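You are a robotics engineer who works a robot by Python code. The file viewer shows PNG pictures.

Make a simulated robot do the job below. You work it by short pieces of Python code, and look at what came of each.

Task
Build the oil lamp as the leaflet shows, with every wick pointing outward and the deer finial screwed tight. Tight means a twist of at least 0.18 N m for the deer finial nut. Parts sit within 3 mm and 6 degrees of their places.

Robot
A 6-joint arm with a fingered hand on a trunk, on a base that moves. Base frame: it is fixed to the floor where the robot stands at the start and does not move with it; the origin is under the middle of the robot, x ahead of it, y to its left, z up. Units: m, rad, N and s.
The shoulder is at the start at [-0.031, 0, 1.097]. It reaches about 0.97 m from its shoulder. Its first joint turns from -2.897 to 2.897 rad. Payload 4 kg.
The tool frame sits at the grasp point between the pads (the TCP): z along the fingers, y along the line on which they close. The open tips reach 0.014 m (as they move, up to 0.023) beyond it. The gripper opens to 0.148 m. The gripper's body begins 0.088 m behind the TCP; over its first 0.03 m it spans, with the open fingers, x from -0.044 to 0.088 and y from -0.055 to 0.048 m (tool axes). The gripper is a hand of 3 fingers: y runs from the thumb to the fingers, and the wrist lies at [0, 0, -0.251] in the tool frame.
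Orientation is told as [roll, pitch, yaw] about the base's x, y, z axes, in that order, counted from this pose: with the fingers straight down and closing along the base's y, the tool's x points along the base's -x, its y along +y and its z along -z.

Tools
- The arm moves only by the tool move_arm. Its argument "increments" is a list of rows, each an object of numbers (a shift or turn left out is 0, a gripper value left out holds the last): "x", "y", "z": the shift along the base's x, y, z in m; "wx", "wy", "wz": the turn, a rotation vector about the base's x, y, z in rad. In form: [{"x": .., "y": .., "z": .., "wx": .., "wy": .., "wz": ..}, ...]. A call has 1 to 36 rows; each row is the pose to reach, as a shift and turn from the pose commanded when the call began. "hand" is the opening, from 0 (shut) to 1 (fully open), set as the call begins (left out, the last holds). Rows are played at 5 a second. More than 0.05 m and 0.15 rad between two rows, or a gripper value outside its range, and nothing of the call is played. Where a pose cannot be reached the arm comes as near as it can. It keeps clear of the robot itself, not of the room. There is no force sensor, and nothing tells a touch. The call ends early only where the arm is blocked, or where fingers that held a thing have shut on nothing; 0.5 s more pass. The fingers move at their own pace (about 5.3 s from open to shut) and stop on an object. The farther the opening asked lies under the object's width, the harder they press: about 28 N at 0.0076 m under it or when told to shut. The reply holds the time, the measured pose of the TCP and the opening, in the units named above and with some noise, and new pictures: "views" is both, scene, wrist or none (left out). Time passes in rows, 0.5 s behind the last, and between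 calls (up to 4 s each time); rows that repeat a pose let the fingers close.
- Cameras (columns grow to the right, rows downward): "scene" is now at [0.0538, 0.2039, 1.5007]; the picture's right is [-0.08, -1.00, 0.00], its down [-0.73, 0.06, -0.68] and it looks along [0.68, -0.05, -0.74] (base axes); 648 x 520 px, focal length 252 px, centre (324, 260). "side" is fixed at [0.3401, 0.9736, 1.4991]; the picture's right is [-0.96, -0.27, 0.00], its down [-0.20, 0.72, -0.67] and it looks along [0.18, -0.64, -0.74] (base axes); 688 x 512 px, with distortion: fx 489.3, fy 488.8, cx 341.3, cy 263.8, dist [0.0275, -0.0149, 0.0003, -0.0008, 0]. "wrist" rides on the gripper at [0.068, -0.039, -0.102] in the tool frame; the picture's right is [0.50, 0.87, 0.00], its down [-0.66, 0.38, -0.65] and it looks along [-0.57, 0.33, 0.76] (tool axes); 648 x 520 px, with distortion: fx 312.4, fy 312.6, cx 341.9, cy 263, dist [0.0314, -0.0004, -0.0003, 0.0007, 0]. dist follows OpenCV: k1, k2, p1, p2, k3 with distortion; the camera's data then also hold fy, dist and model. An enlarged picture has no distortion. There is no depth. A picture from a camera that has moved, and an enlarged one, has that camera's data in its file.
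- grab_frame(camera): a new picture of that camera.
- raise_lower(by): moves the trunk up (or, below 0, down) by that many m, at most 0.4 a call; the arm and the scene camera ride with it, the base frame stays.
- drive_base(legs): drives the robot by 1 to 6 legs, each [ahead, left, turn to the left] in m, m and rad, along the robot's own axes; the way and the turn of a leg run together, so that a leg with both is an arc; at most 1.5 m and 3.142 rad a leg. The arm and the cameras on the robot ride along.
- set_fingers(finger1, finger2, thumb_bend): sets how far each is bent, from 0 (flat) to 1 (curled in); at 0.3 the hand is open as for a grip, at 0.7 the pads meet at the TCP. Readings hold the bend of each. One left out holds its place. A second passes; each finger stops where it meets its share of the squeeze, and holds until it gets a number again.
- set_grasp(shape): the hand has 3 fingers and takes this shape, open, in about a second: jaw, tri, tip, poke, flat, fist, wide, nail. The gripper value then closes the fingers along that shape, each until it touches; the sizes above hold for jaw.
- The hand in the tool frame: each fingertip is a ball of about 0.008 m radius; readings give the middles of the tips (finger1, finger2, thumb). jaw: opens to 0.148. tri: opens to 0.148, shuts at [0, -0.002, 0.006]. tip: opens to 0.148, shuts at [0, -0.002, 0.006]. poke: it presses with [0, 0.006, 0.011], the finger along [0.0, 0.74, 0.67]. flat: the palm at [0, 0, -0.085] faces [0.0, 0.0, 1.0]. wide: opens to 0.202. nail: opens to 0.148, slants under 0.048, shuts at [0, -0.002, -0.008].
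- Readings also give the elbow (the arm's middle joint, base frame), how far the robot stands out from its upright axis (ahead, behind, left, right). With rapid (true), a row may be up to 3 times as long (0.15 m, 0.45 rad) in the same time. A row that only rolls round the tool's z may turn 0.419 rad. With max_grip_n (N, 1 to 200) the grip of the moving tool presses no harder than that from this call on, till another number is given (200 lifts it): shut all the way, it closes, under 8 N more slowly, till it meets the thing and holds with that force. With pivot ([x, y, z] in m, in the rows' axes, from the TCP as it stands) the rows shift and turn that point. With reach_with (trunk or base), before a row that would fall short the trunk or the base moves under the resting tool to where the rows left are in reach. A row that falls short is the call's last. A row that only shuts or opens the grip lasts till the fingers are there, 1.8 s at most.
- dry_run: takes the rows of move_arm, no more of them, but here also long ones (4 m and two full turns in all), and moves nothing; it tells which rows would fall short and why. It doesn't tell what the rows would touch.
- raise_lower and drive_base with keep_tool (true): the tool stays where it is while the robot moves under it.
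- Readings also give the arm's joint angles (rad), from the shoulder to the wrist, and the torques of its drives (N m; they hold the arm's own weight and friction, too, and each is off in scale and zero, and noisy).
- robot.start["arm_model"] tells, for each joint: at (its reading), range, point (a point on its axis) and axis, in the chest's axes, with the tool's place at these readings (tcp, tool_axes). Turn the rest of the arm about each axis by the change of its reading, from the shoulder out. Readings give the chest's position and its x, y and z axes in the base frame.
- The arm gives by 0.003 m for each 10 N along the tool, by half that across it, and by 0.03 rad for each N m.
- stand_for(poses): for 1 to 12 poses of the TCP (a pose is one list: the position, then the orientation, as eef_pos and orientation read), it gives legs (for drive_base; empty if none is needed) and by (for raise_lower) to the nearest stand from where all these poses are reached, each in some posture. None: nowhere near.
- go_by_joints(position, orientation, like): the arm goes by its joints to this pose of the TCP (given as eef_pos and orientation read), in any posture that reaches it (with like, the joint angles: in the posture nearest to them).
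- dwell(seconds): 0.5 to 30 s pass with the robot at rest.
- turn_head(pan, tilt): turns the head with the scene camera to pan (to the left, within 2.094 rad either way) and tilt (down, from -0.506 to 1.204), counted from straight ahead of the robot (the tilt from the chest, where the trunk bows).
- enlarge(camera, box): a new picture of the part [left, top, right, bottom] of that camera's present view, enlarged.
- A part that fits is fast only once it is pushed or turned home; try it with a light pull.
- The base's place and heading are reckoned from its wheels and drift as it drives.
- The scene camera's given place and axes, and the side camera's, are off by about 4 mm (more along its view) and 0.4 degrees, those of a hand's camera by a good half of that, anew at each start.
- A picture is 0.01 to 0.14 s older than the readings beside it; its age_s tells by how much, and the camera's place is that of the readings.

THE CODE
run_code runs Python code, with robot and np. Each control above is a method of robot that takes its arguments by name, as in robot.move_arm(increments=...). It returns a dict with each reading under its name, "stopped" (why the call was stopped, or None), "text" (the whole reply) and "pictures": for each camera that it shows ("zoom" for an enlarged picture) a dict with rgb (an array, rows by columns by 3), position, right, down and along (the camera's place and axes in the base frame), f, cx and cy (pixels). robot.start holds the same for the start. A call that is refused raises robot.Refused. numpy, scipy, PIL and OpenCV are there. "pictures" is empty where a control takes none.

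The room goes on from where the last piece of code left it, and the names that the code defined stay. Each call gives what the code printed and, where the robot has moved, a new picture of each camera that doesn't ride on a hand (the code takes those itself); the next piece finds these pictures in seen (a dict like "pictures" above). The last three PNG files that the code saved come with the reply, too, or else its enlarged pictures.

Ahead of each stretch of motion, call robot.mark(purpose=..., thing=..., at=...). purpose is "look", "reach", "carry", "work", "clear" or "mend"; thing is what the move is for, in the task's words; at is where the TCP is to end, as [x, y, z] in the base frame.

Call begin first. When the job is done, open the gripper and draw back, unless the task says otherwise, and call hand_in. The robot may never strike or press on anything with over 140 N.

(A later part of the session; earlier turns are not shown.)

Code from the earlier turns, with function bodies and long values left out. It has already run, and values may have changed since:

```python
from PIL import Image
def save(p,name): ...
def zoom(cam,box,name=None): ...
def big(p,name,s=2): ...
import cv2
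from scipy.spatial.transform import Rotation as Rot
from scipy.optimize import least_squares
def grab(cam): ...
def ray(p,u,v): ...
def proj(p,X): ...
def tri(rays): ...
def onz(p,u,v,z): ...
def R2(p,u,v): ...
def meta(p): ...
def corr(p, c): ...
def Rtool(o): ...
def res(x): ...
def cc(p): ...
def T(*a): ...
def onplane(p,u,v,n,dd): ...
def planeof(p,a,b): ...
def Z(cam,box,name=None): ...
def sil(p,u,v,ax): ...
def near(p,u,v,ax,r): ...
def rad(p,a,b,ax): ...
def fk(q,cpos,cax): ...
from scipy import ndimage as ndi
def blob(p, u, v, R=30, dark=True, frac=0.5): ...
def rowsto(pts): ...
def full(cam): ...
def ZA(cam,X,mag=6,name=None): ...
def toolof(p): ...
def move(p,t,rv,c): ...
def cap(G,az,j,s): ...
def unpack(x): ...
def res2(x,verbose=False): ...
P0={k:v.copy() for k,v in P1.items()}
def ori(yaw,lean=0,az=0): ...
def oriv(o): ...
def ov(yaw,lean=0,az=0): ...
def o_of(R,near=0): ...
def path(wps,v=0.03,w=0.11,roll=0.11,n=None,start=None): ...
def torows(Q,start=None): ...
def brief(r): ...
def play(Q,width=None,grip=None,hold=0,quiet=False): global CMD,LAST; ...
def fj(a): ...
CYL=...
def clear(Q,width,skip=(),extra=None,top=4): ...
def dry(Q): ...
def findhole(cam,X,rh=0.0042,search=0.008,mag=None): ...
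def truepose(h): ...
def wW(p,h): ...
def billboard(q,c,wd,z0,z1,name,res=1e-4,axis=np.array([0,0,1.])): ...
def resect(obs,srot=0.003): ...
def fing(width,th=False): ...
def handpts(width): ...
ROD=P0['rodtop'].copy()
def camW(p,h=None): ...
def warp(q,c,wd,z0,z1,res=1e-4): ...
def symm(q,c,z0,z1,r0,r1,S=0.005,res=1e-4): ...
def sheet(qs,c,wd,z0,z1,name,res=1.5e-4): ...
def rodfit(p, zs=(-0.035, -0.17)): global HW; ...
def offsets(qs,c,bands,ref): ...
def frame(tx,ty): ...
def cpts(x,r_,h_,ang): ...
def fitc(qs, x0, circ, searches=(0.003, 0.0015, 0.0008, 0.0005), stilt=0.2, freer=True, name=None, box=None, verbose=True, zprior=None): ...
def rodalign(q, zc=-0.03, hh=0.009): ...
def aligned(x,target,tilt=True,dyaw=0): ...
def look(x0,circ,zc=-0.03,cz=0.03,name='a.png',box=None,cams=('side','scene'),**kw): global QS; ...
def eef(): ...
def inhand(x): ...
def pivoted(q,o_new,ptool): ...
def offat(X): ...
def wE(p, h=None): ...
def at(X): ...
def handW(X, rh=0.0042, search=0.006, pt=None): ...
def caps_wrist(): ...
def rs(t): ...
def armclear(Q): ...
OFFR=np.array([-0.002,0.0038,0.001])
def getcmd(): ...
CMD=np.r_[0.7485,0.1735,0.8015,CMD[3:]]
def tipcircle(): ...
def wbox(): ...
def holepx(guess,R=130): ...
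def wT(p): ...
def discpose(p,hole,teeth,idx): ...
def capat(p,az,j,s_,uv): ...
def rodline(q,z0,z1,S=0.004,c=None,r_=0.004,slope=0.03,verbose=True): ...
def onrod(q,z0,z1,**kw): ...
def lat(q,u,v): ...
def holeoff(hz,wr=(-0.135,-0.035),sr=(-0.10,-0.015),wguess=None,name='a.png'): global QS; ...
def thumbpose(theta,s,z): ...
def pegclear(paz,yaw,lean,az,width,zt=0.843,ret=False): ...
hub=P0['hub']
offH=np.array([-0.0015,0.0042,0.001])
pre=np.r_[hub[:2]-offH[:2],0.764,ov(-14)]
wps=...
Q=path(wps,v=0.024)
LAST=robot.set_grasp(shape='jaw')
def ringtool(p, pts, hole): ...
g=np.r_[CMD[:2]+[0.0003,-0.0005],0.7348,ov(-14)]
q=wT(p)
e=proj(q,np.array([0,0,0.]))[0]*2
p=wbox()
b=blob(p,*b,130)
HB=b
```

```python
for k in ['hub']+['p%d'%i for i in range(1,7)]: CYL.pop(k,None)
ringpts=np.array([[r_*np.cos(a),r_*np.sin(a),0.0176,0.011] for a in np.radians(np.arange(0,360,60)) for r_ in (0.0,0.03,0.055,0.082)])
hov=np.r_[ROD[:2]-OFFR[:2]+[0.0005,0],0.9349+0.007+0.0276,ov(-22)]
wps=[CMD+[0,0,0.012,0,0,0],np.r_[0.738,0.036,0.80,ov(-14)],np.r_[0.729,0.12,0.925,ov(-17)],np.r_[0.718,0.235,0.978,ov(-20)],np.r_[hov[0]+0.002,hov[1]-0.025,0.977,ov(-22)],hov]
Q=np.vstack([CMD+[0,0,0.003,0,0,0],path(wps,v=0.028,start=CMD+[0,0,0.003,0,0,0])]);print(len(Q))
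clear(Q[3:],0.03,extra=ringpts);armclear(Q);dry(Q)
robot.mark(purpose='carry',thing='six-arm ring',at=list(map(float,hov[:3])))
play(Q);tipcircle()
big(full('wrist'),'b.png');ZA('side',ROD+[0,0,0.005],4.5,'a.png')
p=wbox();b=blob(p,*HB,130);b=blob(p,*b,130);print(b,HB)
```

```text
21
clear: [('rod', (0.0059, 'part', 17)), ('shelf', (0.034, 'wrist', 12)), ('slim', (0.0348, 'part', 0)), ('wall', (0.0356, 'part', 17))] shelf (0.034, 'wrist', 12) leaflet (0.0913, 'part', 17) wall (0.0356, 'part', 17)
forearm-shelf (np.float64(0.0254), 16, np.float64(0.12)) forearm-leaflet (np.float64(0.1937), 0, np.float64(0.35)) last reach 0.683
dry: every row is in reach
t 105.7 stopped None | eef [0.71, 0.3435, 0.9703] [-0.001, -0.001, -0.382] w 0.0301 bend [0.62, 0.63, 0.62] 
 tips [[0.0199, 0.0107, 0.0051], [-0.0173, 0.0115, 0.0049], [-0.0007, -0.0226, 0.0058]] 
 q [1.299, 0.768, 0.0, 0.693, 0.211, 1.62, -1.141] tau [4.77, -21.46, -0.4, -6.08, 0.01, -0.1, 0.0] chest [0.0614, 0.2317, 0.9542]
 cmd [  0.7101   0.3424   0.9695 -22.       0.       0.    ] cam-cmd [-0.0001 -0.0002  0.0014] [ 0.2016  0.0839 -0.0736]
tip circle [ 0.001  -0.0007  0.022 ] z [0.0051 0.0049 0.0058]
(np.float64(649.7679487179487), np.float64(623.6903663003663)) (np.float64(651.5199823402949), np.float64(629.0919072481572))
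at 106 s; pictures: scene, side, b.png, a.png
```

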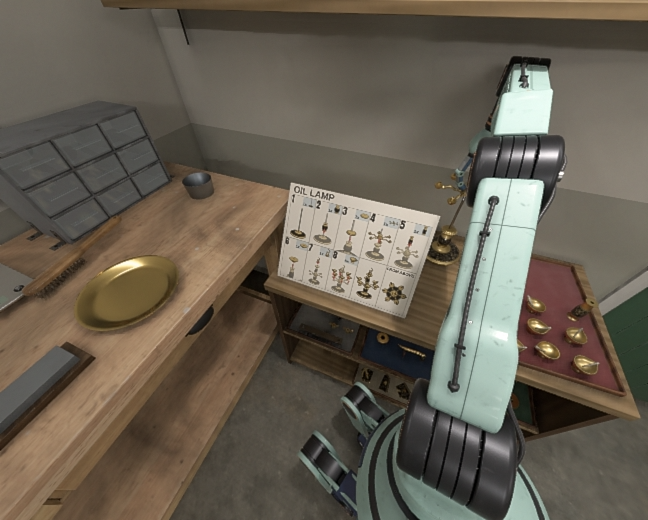

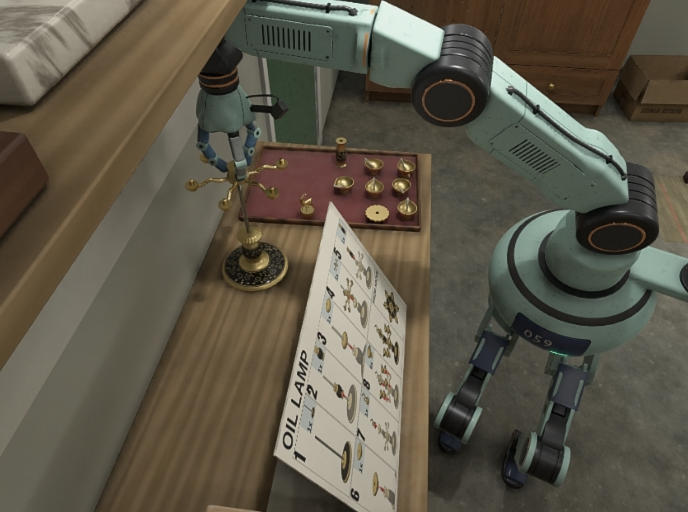

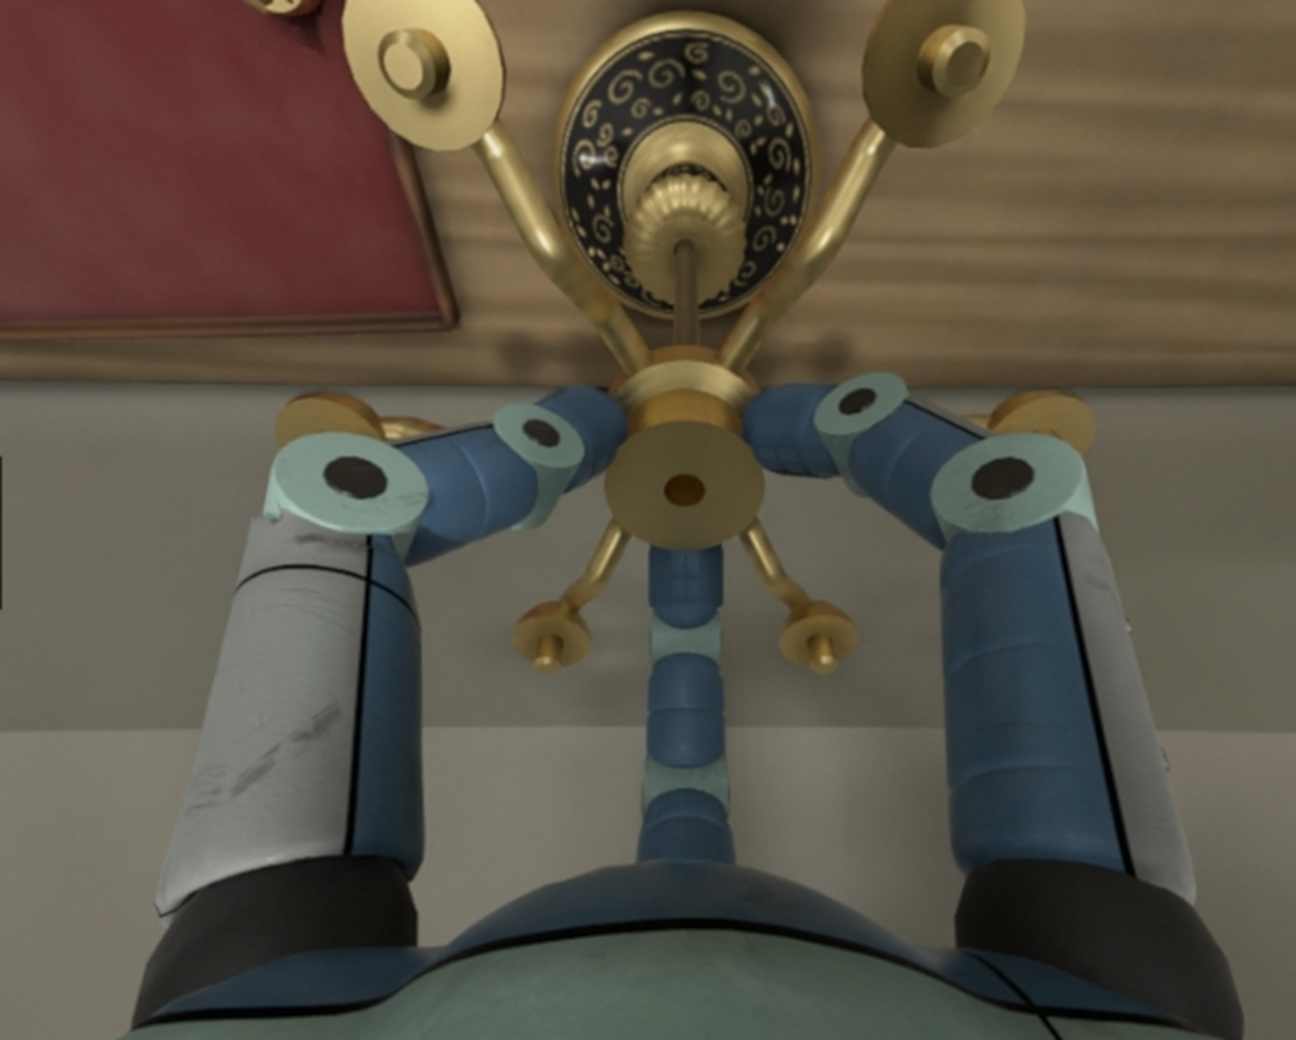

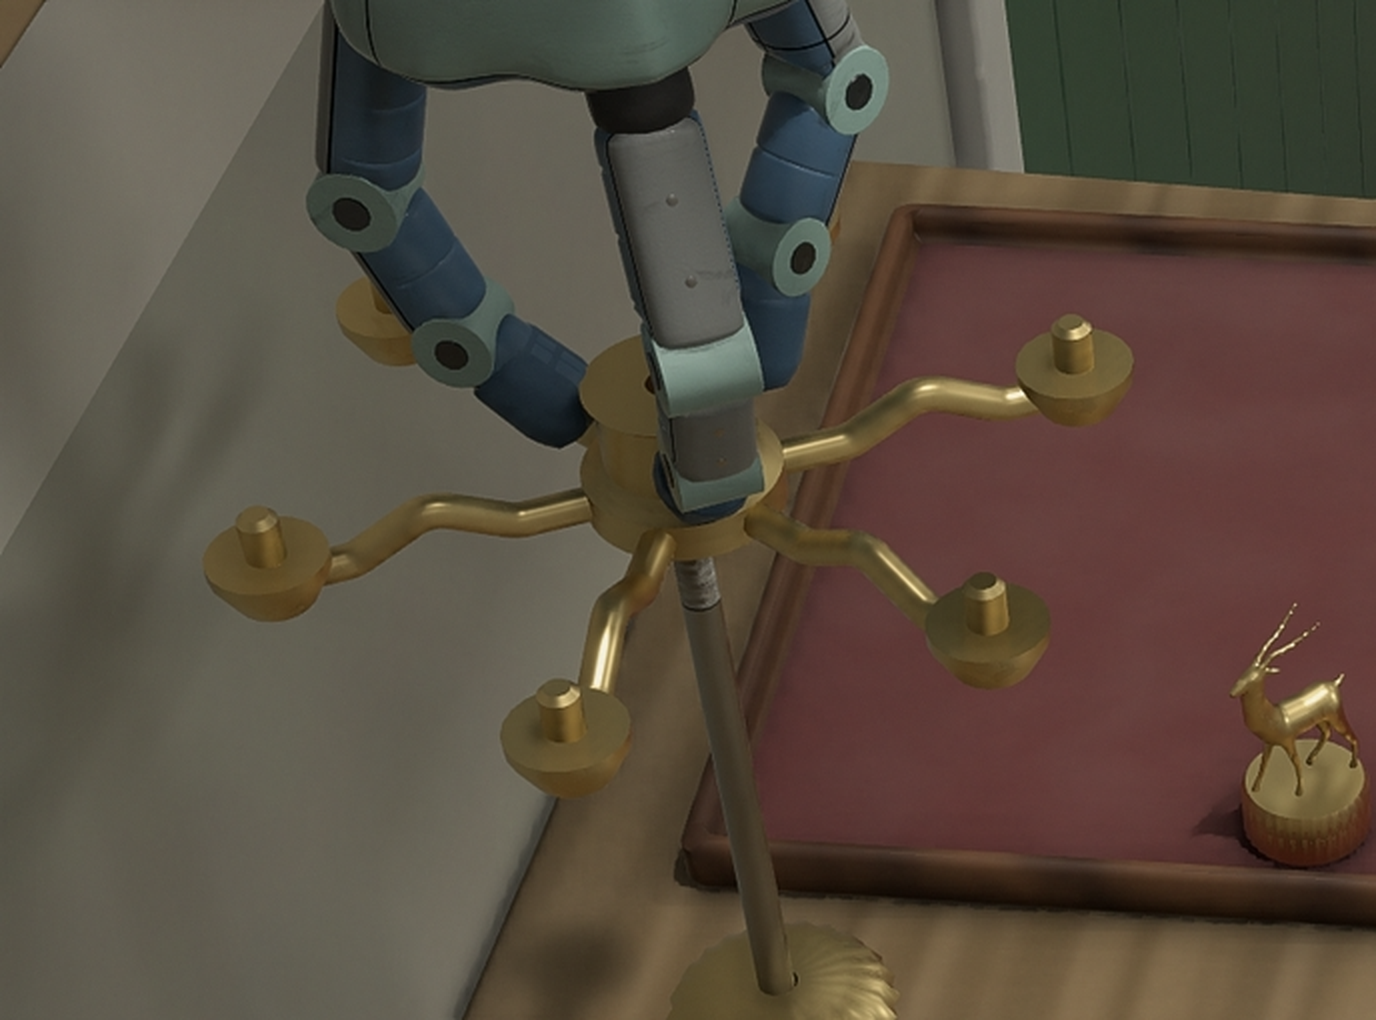

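```python
def fitset(qs,x0,circ,searches=(0.002,0.001,0.0005,0.0004),prior=None,name=None,verbose=True):
    # x=[pos,rotvec]; circ: (centre xyz in part frame, r, group, half arc, cams)
    G=sorted({c[2] for c in circ});x=np.r_[x0,np.zeros(len(G))];ims=[cv2.GaussianBlur(np.asarray(q['rgb']).astype(np.float32),(0,0),0.8) for q in qs]
    def pts(x,c,ang):
        r_=c[1]+x[6+G.index(c[2])];R_=frame(x[3],x[4]);cz=Rot.from_euler('z',x[5]).apply(c[0])
        return x[:3]+(cz+np.stack([r_*np.cos(ang),r_*np.sin(ang),0*ang],1))@R_.T
    for S in searches:
        M=[]
        for iq,(q,im) in enumerate(zip(qs,ims)):
            for c in circ:
                if iq not in c[4]: continue
                cw=pts(x,c,np.array([0,np.pi])).mean(0);d=q['position']-cw;a0=np.arctan2(d[1],d[0]);sc_=q['f']/(-d@q['along']);arc=c[3]
                ang=a0+(np.pi if arc<0 else 0)+np.radians(np.linspace(-arc,arc,int(max(24,abs(arc)*c[1]*40))))
                uv=proj(q,pts(x,c,ang));tg=proj(q,pts(x,c,ang+0.01))-uv;nn=np.stack([tg[:,1],-tg[:,0]],1);nn/=np.linalg.norm(nn,axis=1)[:,None]
                Sp=max(min(S,c[1]*0.7)*sc_,1.5);ts=np.arange(-Sp,Sp+0.01,0.25);P=(uv[:,None]+nn[:,None]*ts[None,:,None]-0.5).astype(np.float32)
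                I=np.stack([ndi.map_coordinates(im[...,k],[P[...,1],P[...,0]],order=3,mode='nearest') for k in range(3)],-1)
                g=np.gradient(I,axis=1);g=np.sqrt(g.mean(2)**2+4*((g-g.mean(2,keepdims=True))**2).sum(2));k=g.argmax(1)
                ok=(k>0)&(k<len(ts)-1)&(g.max(1)>0.8)&(uv.min(1)>3)&(uv[:,0]<im.shape[1]-3)&(uv[:,1]<im.shape[0]-3)
                if ok.sum(): M.append((q,c,ang[ok],(uv+nn*ts[k][:,None])[ok],nn[ok],sc_,iq))
        def raw(x): return [((proj(q,pts(x,c,a))-e)*nn).sum(1)/sc_/1e-4 for q,c,a,e,nn,sc_,iq in M]
        def rs(x):
            r=np.concatenate(raw(x));fs=max(S/1e-4/6,1.0);r=np.sign(r)*fs*np.sqrt(np.log1p((r/fs)**2))
            return np.concatenate([r,x[6:]/(0.0003 if S<0.002 else 1e-5),(x[:6]-x0)/(np.r_[[0.02]*3,[0.3]*3] if prior is None else prior)])
        x=least_squares(rs,x,x_scale=np.r_[[1e-3]*3,[.02]*3,[1e-3]*len(G)]).x
    if verbose: print('fit',x[:3].round(5),'tilt/yaw deg',np.degrees(x[3:6]),'dr mm',x[6:]*1e3,'inl',['%d/%d'%((abs(r)<1.5).sum(),len(r)) for r in raw(x)])
    if name:
        out=[]
        for iq,q in enumerate(qs):
            im=cv2.resize(np.asarray(q['rgb']).astype(np.uint8),None,fx=2,fy=2,interpolation=cv2.INTER_CUBIC)
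            for m in M:
                if m[-1]==iq:
                    for u,v in proj(q,pts(x,m[1],m[2][::2]))*2: cv2.circle(im,(int(u),int(v)),1,(0,255,255),-1)
            out.append(im[:1020])
        Image.fromarray(np.hstack(out)).save(name)
    return x[:6]
def ringcirc(cams):
    return [(np.array([0.081*np.cos(np.radians(60*k)),0.081*np.sin(np.radians(60*k)),0.0104]),0.012,0,175,cams.get(k,())) for k in range(6)]
ps=ZA('side',ROD+[0,0,0.005],4.5);qs_=onrod(cc(ps),-0.10,-0.02,S=0.002,slope=0.01)
pts_={1:(257,516),2:(556,688),3:(986,581),4:(1071,321)}
def pm(x,ks): return x[:3]+np.array([[0.081*np.cos(np.radians(60*k)+x[5]),0.081*np.sin(np.radians(60*k)+x[5]),0.019] for k in ks])@frame(x[3],x[4]).T
x0=np.r_[ROD+[0,0,0.007],0,0,np.radians(-22)]
s=least_squares(lambda x:(proj(qs_,pm(x,list(pts_)))-np.array(list(pts_.values()))/2).ravel(),x0);print((s.x[:3]-ROD)*1e3,np.degrees(s.x[3:]),s.fun.round(2))
xs=fitset([qs_],s.x,ringcirc({k:(0,) for k in (1,2,3,4,0)}),name='a.png');print((xs[:3]-ROD)*1e3)
p=full('wrist');xt=ringtool(p,{5:(403,66),0:(968,64),3:(546,662),2:(822,660)},(684,490))
pw=Z('wrist',[162,90,522,378]);qw=onrod(onrod(wE(pw),-0.115,-0.045,S=0.006,verbose=False),-0.115,-0.045,S=0.001,slope=0.005)
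e=proj(wT(pw),xt[:3])[0]*2;bw=blob(dict(rgb=np.asarray(pw['rgb'])[...,1:]),*e,64);print(e,bw,'wrist lateral',lat(qw,*bw))
```

```text
side rod line score 1.16 off -0.08 mm slope 0.0013
[-3.7518  3.5421 12.5426] [ -0.512   -0.0167 -21.419 ] [-0.45 -0.09  0.82  0.24 -0.91 -0.31  0.54  0.16]
fit [0.7045 0.3492 0.9457] tilt/yaw deg [ -0.7254  -0.0587 -21.4009] dr mm [-0.2108] inl ['37/41', '73/78', '66/71', '64/71', '79/80']
[-3.1039  3.0074 10.831 ]
ring top in tool mm [ 1.2671 -0.5792 -0.2097] rot deg [ 0.3021  0.279  -0.0226] res [-0.2 -0.3 -0.2  0.3  0.1 -0.2  0.1  0.1  0.5  0. ]
wrist rod line score 0.98 off 0.00 mm slope -0.0000
[650.2743 557.4479] (np.float64(649.6046758016669), np.float64(558.291778499788)) wrist lateral (array([ 0.1579, -0.9875]), np.float64(0.0006609765949307099), np.float64(0.036502063964255704))
at 106 s; pictures: a.png
```

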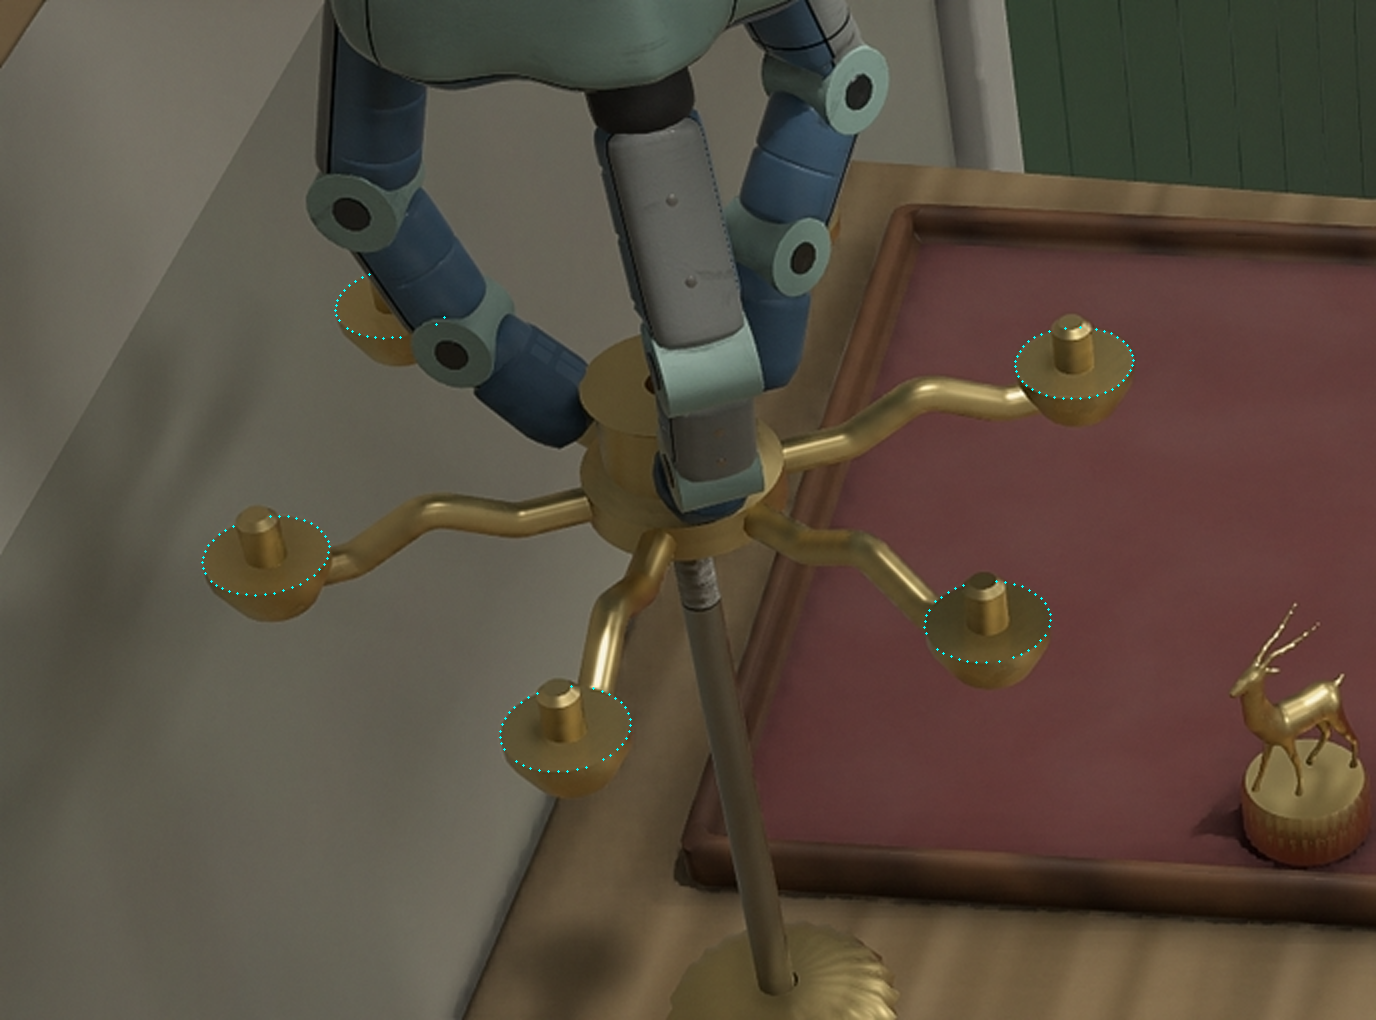

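```python
RR=0.0815
def ringcirc(cams):
    return [(np.array([RR*np.cos(np.radians(60*k)),RR*np.sin(np.radians(60*k)),0.0104]),0.0118,0,175,cams.get(k,())) for k in range(6)]
q1=CMD+[0.00085,0.0007,-0.004,0,0.3,0];q2=q1+[0,0,-0.009,0,0,0]
robot.mark(purpose='carry',thing='six-arm ring',at=[float(q2[0]),float(q2[1]),0.852])
play(path([q1,q2],n=5));tipcircle()
ps=ZA('side',ROD+[0,0,0.0],4.5);qs_=onrod(cc(ps),-0.10,-0.03,S=0.002,slope=0.01)
x0=np.r_[ROD+[0,0,-0.0055],0,0,np.radians(-21.4)]
xs=fitset([qs_],x0,ringcirc({k:(0,) for k in (1,2,3,4,0)}),name='a.png');print((xs[:3]-ROD)*1e3)
p=wbox();b=blob(p,*HB,130);b=blob(p,*b,130);print(b)
```

```text
t 107.1 stopped None | eef [0.7125, 0.343, 0.9562] [0.001, 0.0, -0.382] w 0.0301 bend [0.62, 0.63, 0.62] 
 tips [[0.0199, 0.0107, 0.0051], [-0.0173, 0.0115, 0.0049], [-0.0007, -0.0226, 0.0058]] 
 q [1.295, 0.766, 0.0, 0.737, 0.211, 1.578, -1.147] tau [4.41, -21.25, -0.23, -6.26, -0.16, -0.24, 0.08] chest [0.0614, 0.2318, 0.9542]
 cmd [  0.7109   0.3431   0.9565 -22.       0.3      0.    ] cam-cmd [ 0.0013 -0.0018 -0.0005] [ 0.0759 -0.1682 -0.0684]
tip circle [ 0.001  -0.0007  0.022 ] z [0.0051 0.0049 0.0058]
side rod line score 1.10 off -0.06 mm slope 0.0014
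fit [0.708  0.3459 0.9278] tilt/yaw deg [ -0.405   -0.3411 -21.2193] dr mm [0.0668] inl ['33/40', '68/74', '61/67', '57/63', '73/76']
[ 0.4423 -0.323  -7.0607]
(np.float64(649.8838954851395), np.float64(622.9056189972018))
at 107 s; pictures: scene, side, a.png
```

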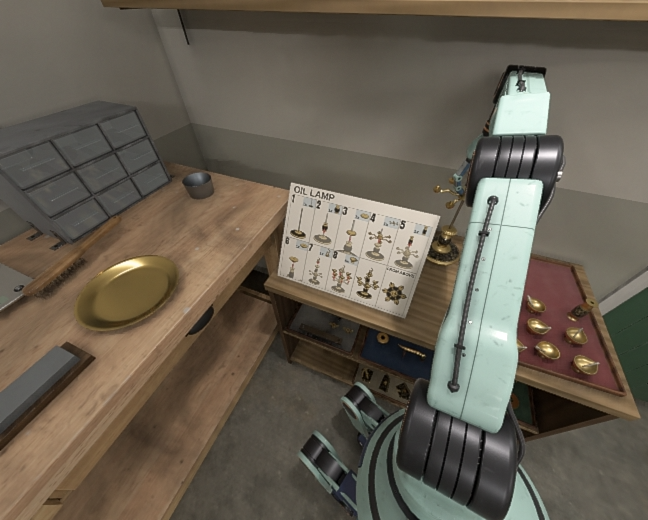

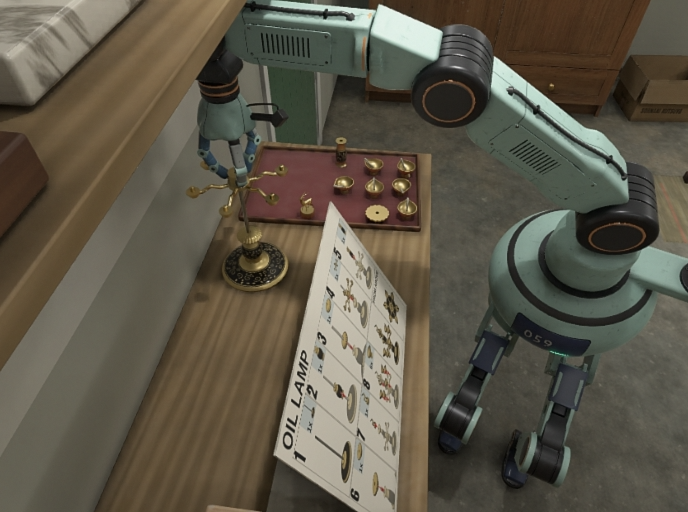

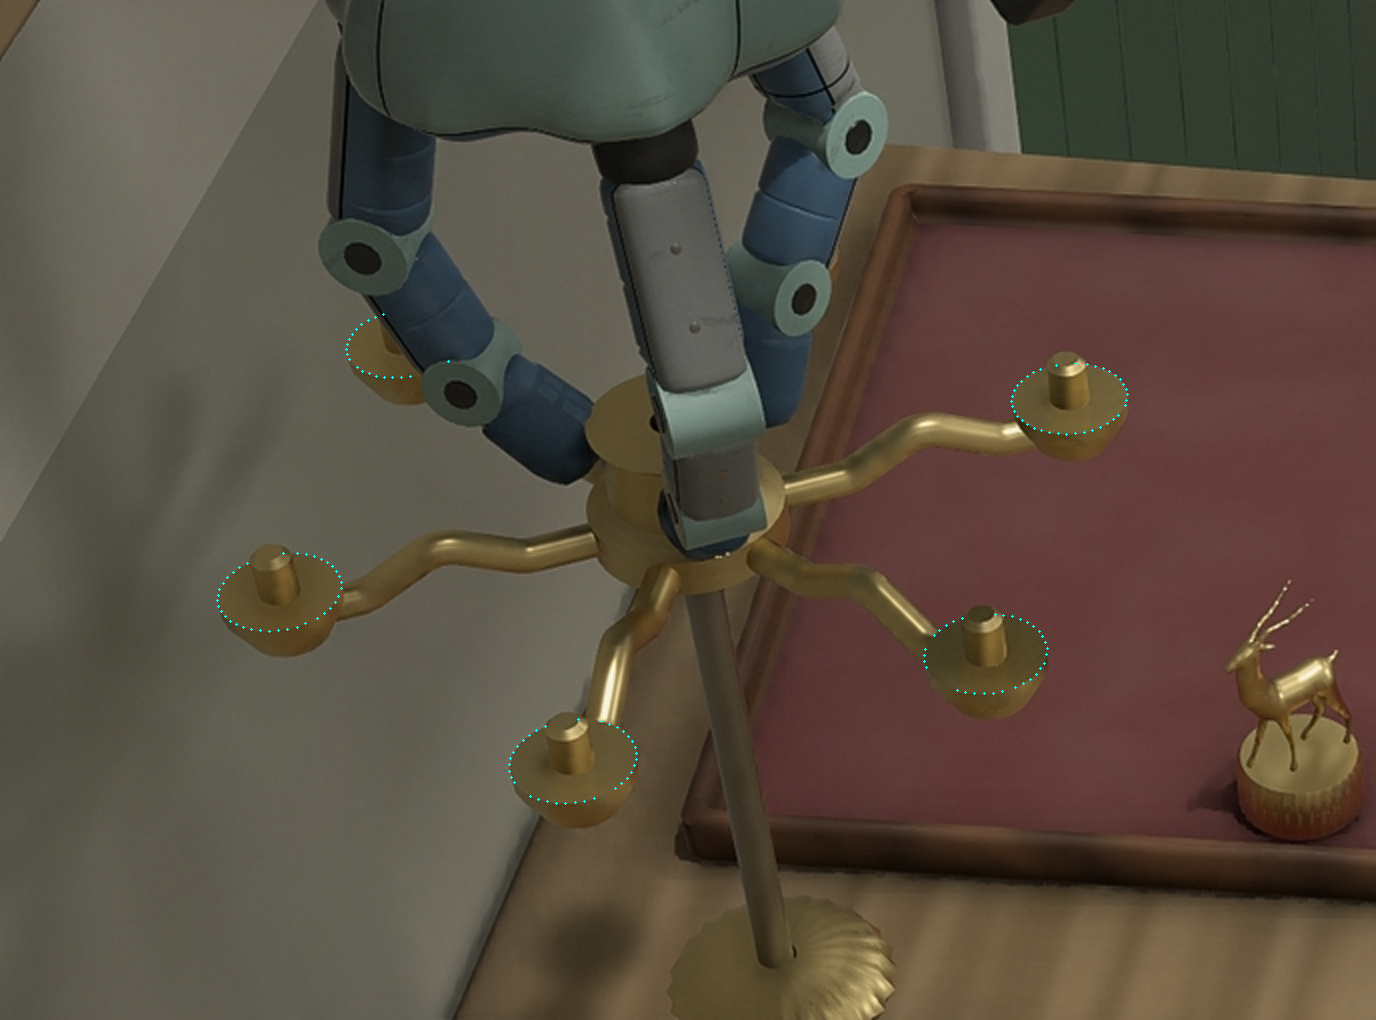

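```python
q2=np.r_[CMD[0]-0.0004,CMD[1]+0.0002,0.853,CMD[3]-0.6,CMD[4:]]
play(path([q2],v=0.014));tipcircle()
ps=ZA('side',ROD+[0,0,-0.09],4.5);qs_=cc(ps)
x0=np.r_[ROD[:2],0.8243,0,0,np.radians(-21.9)]
xs=fitset([qs_],x0,ringcirc({k:(0,) for k in (1,2,3,4,0)}),name='a.png');print((xs[:3]-ROD)*1e3)
big(full('wrist'),'b.png')
```

```text
t 109.6 stopped None | eef [0.7126, 0.3434, 0.8517] [0.0, 0.005, -0.39] w 0.0302 bend [0.62, 0.63, 0.62] 
 tips [[0.0199, 0.0107, 0.0051], [-0.0189, 0.0121, 0.0048], [-0.0007, -0.0226, 0.0058]] 
 q [1.258, 0.784, 0.0, 1.004, 0.216, 1.297, -1.162] tau [4.62, -22.3, -0.25, -6.39, 0.02, -0.23, 0.0] chest [0.0614, 0.2317, 0.9542]
 cmd [  0.7105   0.3433   0.853  -22.6      0.3      0.    ] cam-cmd [ 0.0022  0.     -0.0018] [ 0.2388 -0.1525 -0.0968]
tip circle [ 0.0001 -0.0001  0.0225] z [0.0051 0.0048 0.0058]
fit [0.708  0.3463 0.8234] tilt/yaw deg [ -0.3215  -0.1552 -22.1544] dr mm [0.0935] inl ['23/26', '70/73', '70/76', '63/72', '74/76']
[   0.3713    0.1295 -111.5071]
at 110 s; pictures: scene, side, a.png, b.png
```

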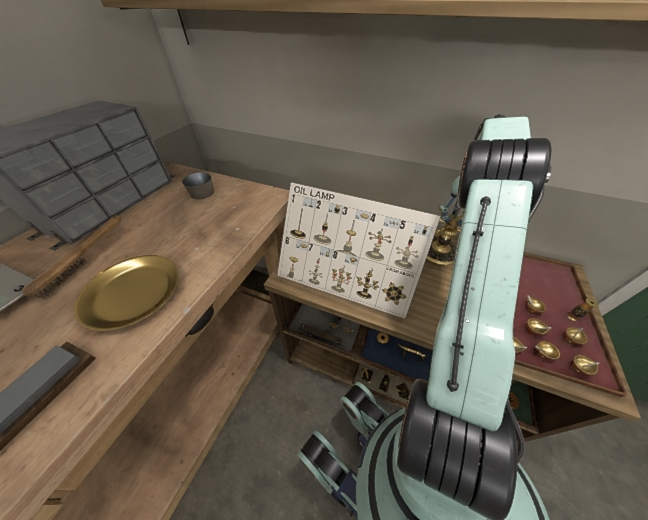

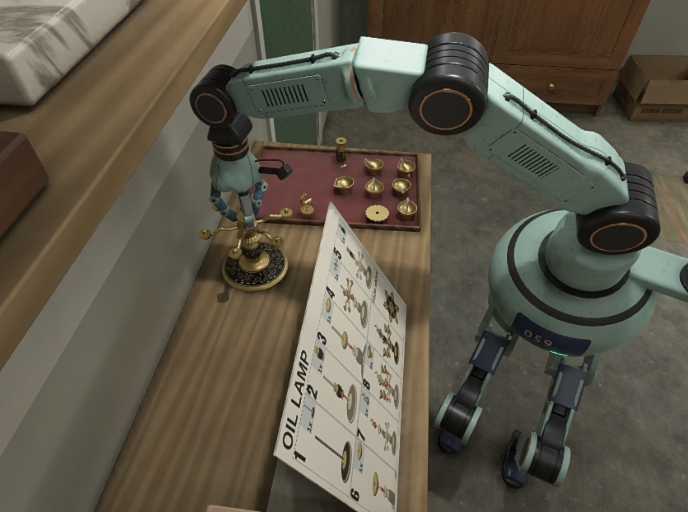

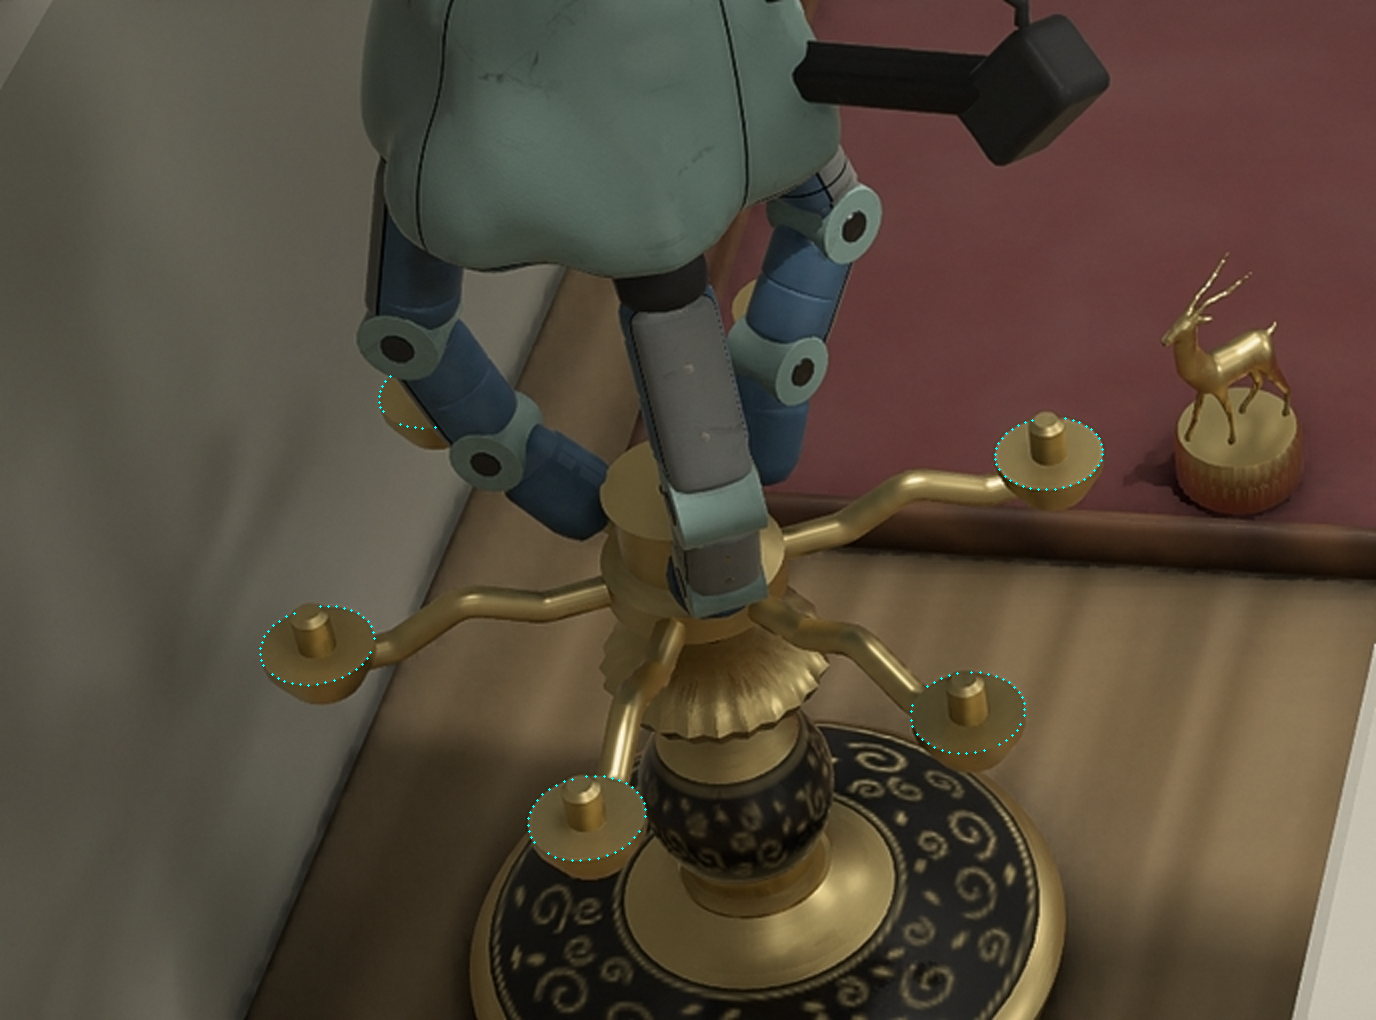

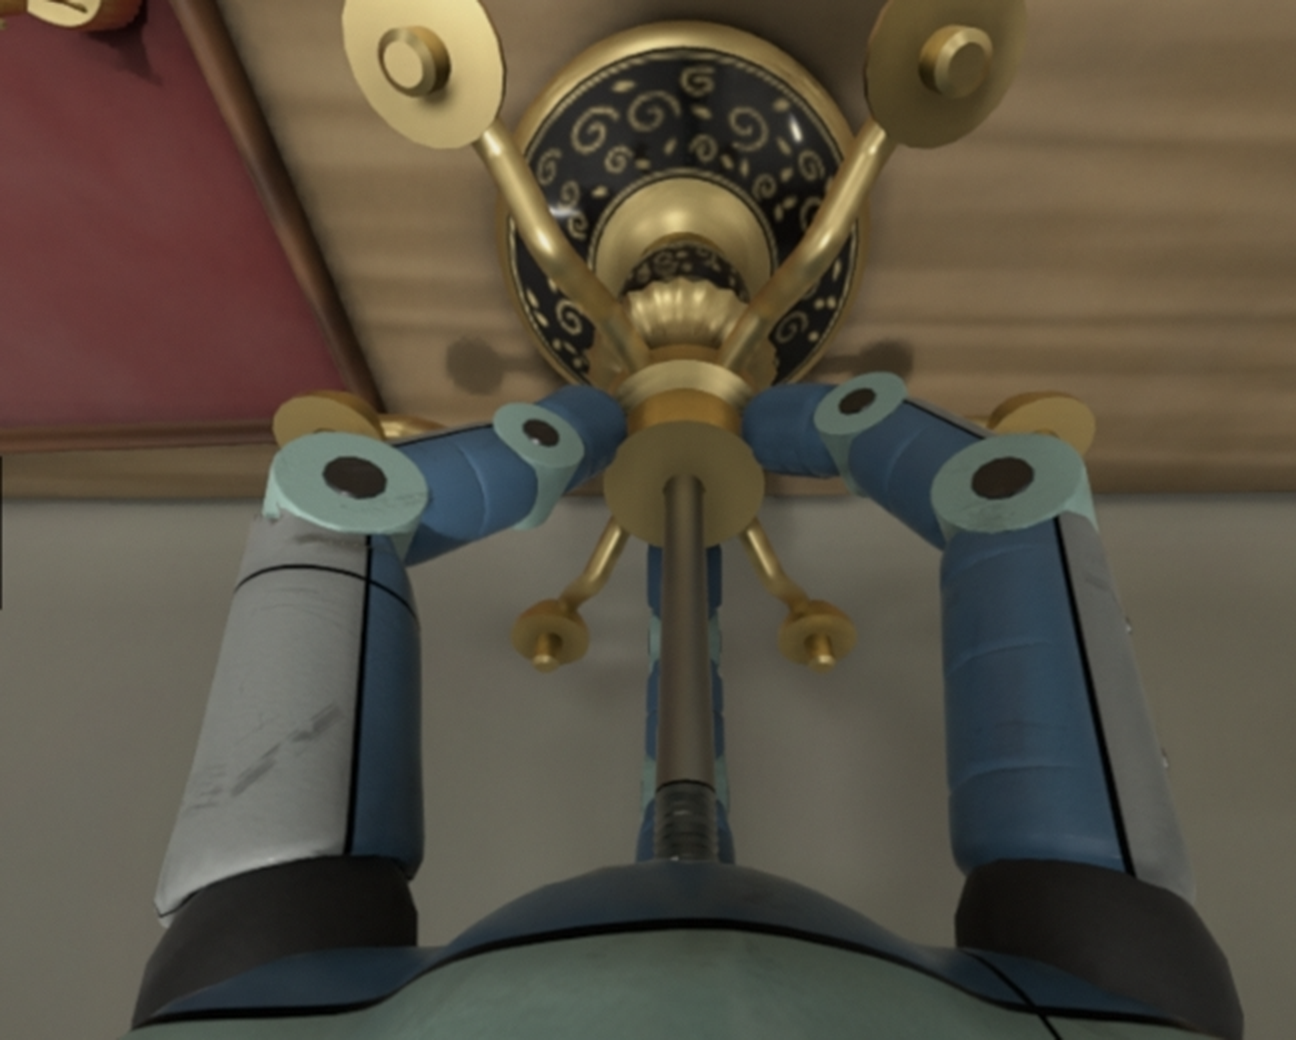

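```python
slim=P0['slim'];offS=np.array([0.0,0.0035,0.0005])
robot.mark(purpose='clear',thing='six-arm ring',at=list(map(float,CMD[:3])))
play([CMD],width=0.046,quiet=True)
ps=ZA('side',ROD+[0,0,-0.10],4.5);xs=fitset([cc(ps)],np.r_[ROD[:2],0.809,0,0,np.radians(-22.1)],ringcirc({k:(0,) for k in (1,2,3,4,0)}))
def setring(xs):
    global PEG,RING
    RING=xs;PEG=xs[:3]+np.array([[RR*np.cos(np.radians(60*k)+xs[5]),RR*np.sin(np.radians(60*k)+xs[5]),0.0104] for k in range(6)])@frame(xs[3],xs[4]).T
    CYL['hub']=(ROD[0],ROD[1],0.0167,xs[2],xs[2]+0.0276)
    for k in range(6): CYL['peg%d'%k]=(PEG[k,0],PEG[k,1],0.004,PEG[k,2],PEG[k,2]+0.009);CYL['dish%d'%k]=(PEG[k,0],PEG[k,1],0.012,PEG[k,2]-0.01,PEG[k,2])
setring(xs);assert xs[2]<0.812
pre=np.r_[slim[:2]-offS[:2],0.804,ov(5)]
wps=[CMD+[-0.002,-0.005,0.012,0,0,0],np.r_[CMD[:2]+0.07*np.array([np.cos(np.radians(251)),np.sin(np.radians(251))]),0.885,ov(-19)],np.r_[0.645,0.04,0.86,ov(0)],np.r_[pre[0]+0.001,pre[1]+0.006,0.825,ov(5)],pre]
Q=path(wps,v=0.034);print(len(Q));clear(path(wps,n=100)[10:],0.046);armclear(Q);dry(Q)
robot.mark(purpose='reach',thing='slim vase',at=list(map(float,pre[:3])))
play(Q)
QS=[camW(ZA(c,ROD+[0,0,-0.11],m)) for c,m in (('side',5),('scene',6))];xs=fitset(QS,xs,ringcirc({k:(0,1) for k in range(6)}),name='a.png');setring(xs)
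big(full('wrist'),'b.png');hw=handW(slim)
```

```text
fit [0.7077 0.3463 0.8079] tilt/yaw deg [  0.1162   0.0347 -22.2662] dr mm [0.0924] inl ['22/29', '69/73', '76/80', '68/78', '73/75']
17
clear: [('slim', (0.0149, 'f2', 89)), ('rod', (0.0169, 'f1', 0)), ('hub', (0.0311, 'f1', 0)), ('peg5', (0.0434, 'f2', 13))] shelf (0.127, 'wrist', 8) leaflet (0.0938, 'cam', 0) wall (0.0677, 'f2', 0)
forearm-shelf (np.float64(0.0766), 3, np.float64(0.18)) forearm-leaflet (np.float64(0.1409), 0, np.float64(0.12)) last reach 0.611
dry: every row is in reach
t 114.4 stopped None | eef [0.6285, -0.0519, 0.8045] [0.001, 0.0, 0.093] w 0.0457 bend [0.58, 0.58, 0.58] 
 tips [[0.027, 0.0147, 0.006], [-0.0274, 0.0166, 0.0063], [0.0, -0.0316, 0.0058]] 
 q [1.868, 0.929, 0.0, 1.121, 0.23, 1.169, -2.299] tau [4.53, -20.41, -0.47, -5.42, -0.03, -0.1, 0.02] chest [0.0612, 0.2317, 0.9542]
 cmd [ 0.6262 -0.0529  0.804   5.      0.      0.    ] cam-cmd [ 0.0008  0.0011 -0.0005] [ 0.282   0.1578 -0.2615]
fit [0.7078 0.3461 0.8077] tilt/yaw deg [  0.0582   0.0334 -22.2409] dr mm [0.0897] inl ['70/73', '66/74', '70/77', '70/78', '75/77', '74/77', '64/69', '62/69', '42/48', '60/74', '69/76']
hand true [ 0.6283 -0.0474  0.8048] extra off [-1.9544  1.6335  0.    ] true-cmd [2.0383 5.5342 0.8   ]
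at 114 s; pictures: scene, side, b.png
```

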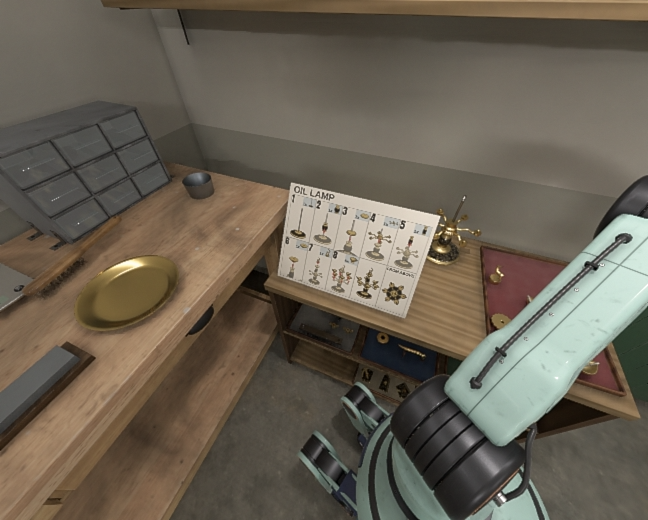

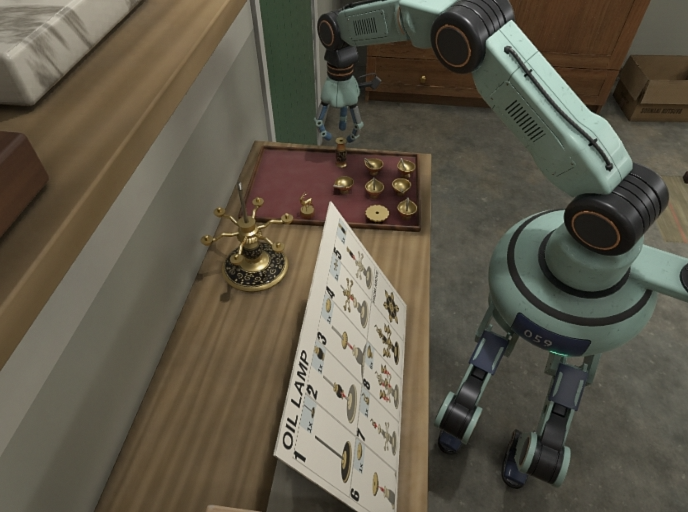

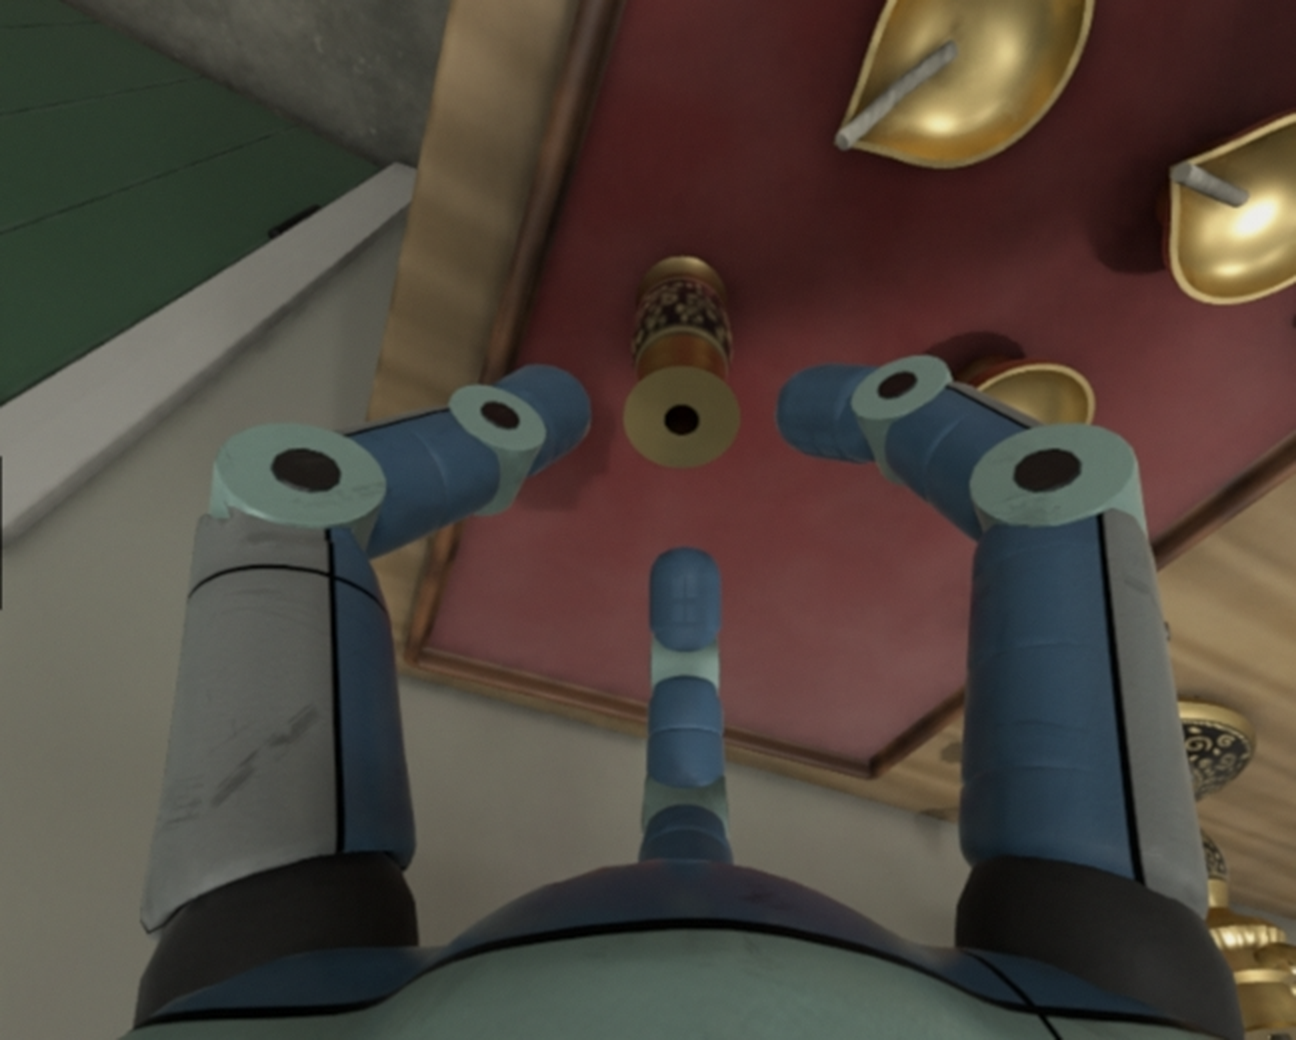

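```python
def topfit(X,r_,name=None,mag=2.2,rh=0.00425):
    # flat round top with a hole, in the tool frame (flipped so that z is up)
    p=full('wrist');u,v=proj(wT(p),X)[0];w,h=648/mag,520/mag;l=min(max(u-w/2,0),648-w);t=min(max(v-h/2,0),520-h)
    p=Z('wrist',[round(l),round(t),round(l+w),round(t+h)]);q=wT(p);F=np.diag([-1,1,-1.])
    for k in ('position','right','down','along'): q[k]=F@q[k]
    x=fitset([q],np.r_[F@X,0,0,0],[(np.zeros(3),r_,0,178,(0,)),(np.zeros(3),rh,1,178,(0,))],searches=(0.003,0.002,0.001,0.0004),prior=np.r_[[.02]*3,.05,.05,.001],name=name)
    return x
x=topfit(np.array([0.002,-0.002,0.0254]),0.014)
g=np.r_[CMD[:2]+[-0.0016,-0.0016],0.7425,ov(5)]
robot.mark(purpose='reach',thing='slim vase',at=list(map(float,g[:3])))
Q=path([np.r_[g[:2],0.785,g[3:]],g],n=6);clear(Q,0.046);play(Q)
x=topfit(np.array([0.0,0.0,-0.037]),0.014,'b.png');ZA('side',slim+[0,0,-0.02],6,'a.png')
```

```text
fit [-0.0019 -0.0017 -0.0257] tilt/yaw deg [-0.0893 -0.0731 -0.    ] dr mm [-0.0079  0.0164] inl ['99/99', '30/30']
clear: [('slim', (0.004, 'f2', 5)), ('c2w', (0.0118, 'f1', 5)), ('c2', (0.0177, 'f1', 5)), ('floor', (0.0205, 'f1', 5))] shelf (0.2121, 'wrist', 0) leaflet (0.389, 'wrist', 5) wall (0.1982, 'f2', 0)
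t 115.9 stopped None | eef [0.6247, -0.0552, 0.7431] [0.001, 0.0, 0.091] w 0.0457 bend [0.58, 0.58, 0.58] 
 tips [[0.027, 0.0147, 0.006], [-0.0274, 0.0166, 0.0063], [0.0, -0.0316, 0.0058]] 
 q [1.855, 0.998, 0.0, 1.173, 0.244, 1.047, -2.318] tau [4.64, -19.93, -0.21, -5.07, 0.02, -0.12, -0.01] chest [0.0612, 0.2317, 0.9542]
 cmd [ 0.6246 -0.0545  0.7425  5.      0.      0.    ] cam-cmd [ 0.0003 -0.0007  0.0007] [ 0.1469  0.0636 -0.2271]
fit [0.0016 0.0017 0.0359] tilt/yaw deg [-0.0357 -0.0979 -0.    ] dr mm [-0.017   0.0419] inl ['98/98', '30/30']
at 116 s; pictures: scene, side, b.png, a.png
```

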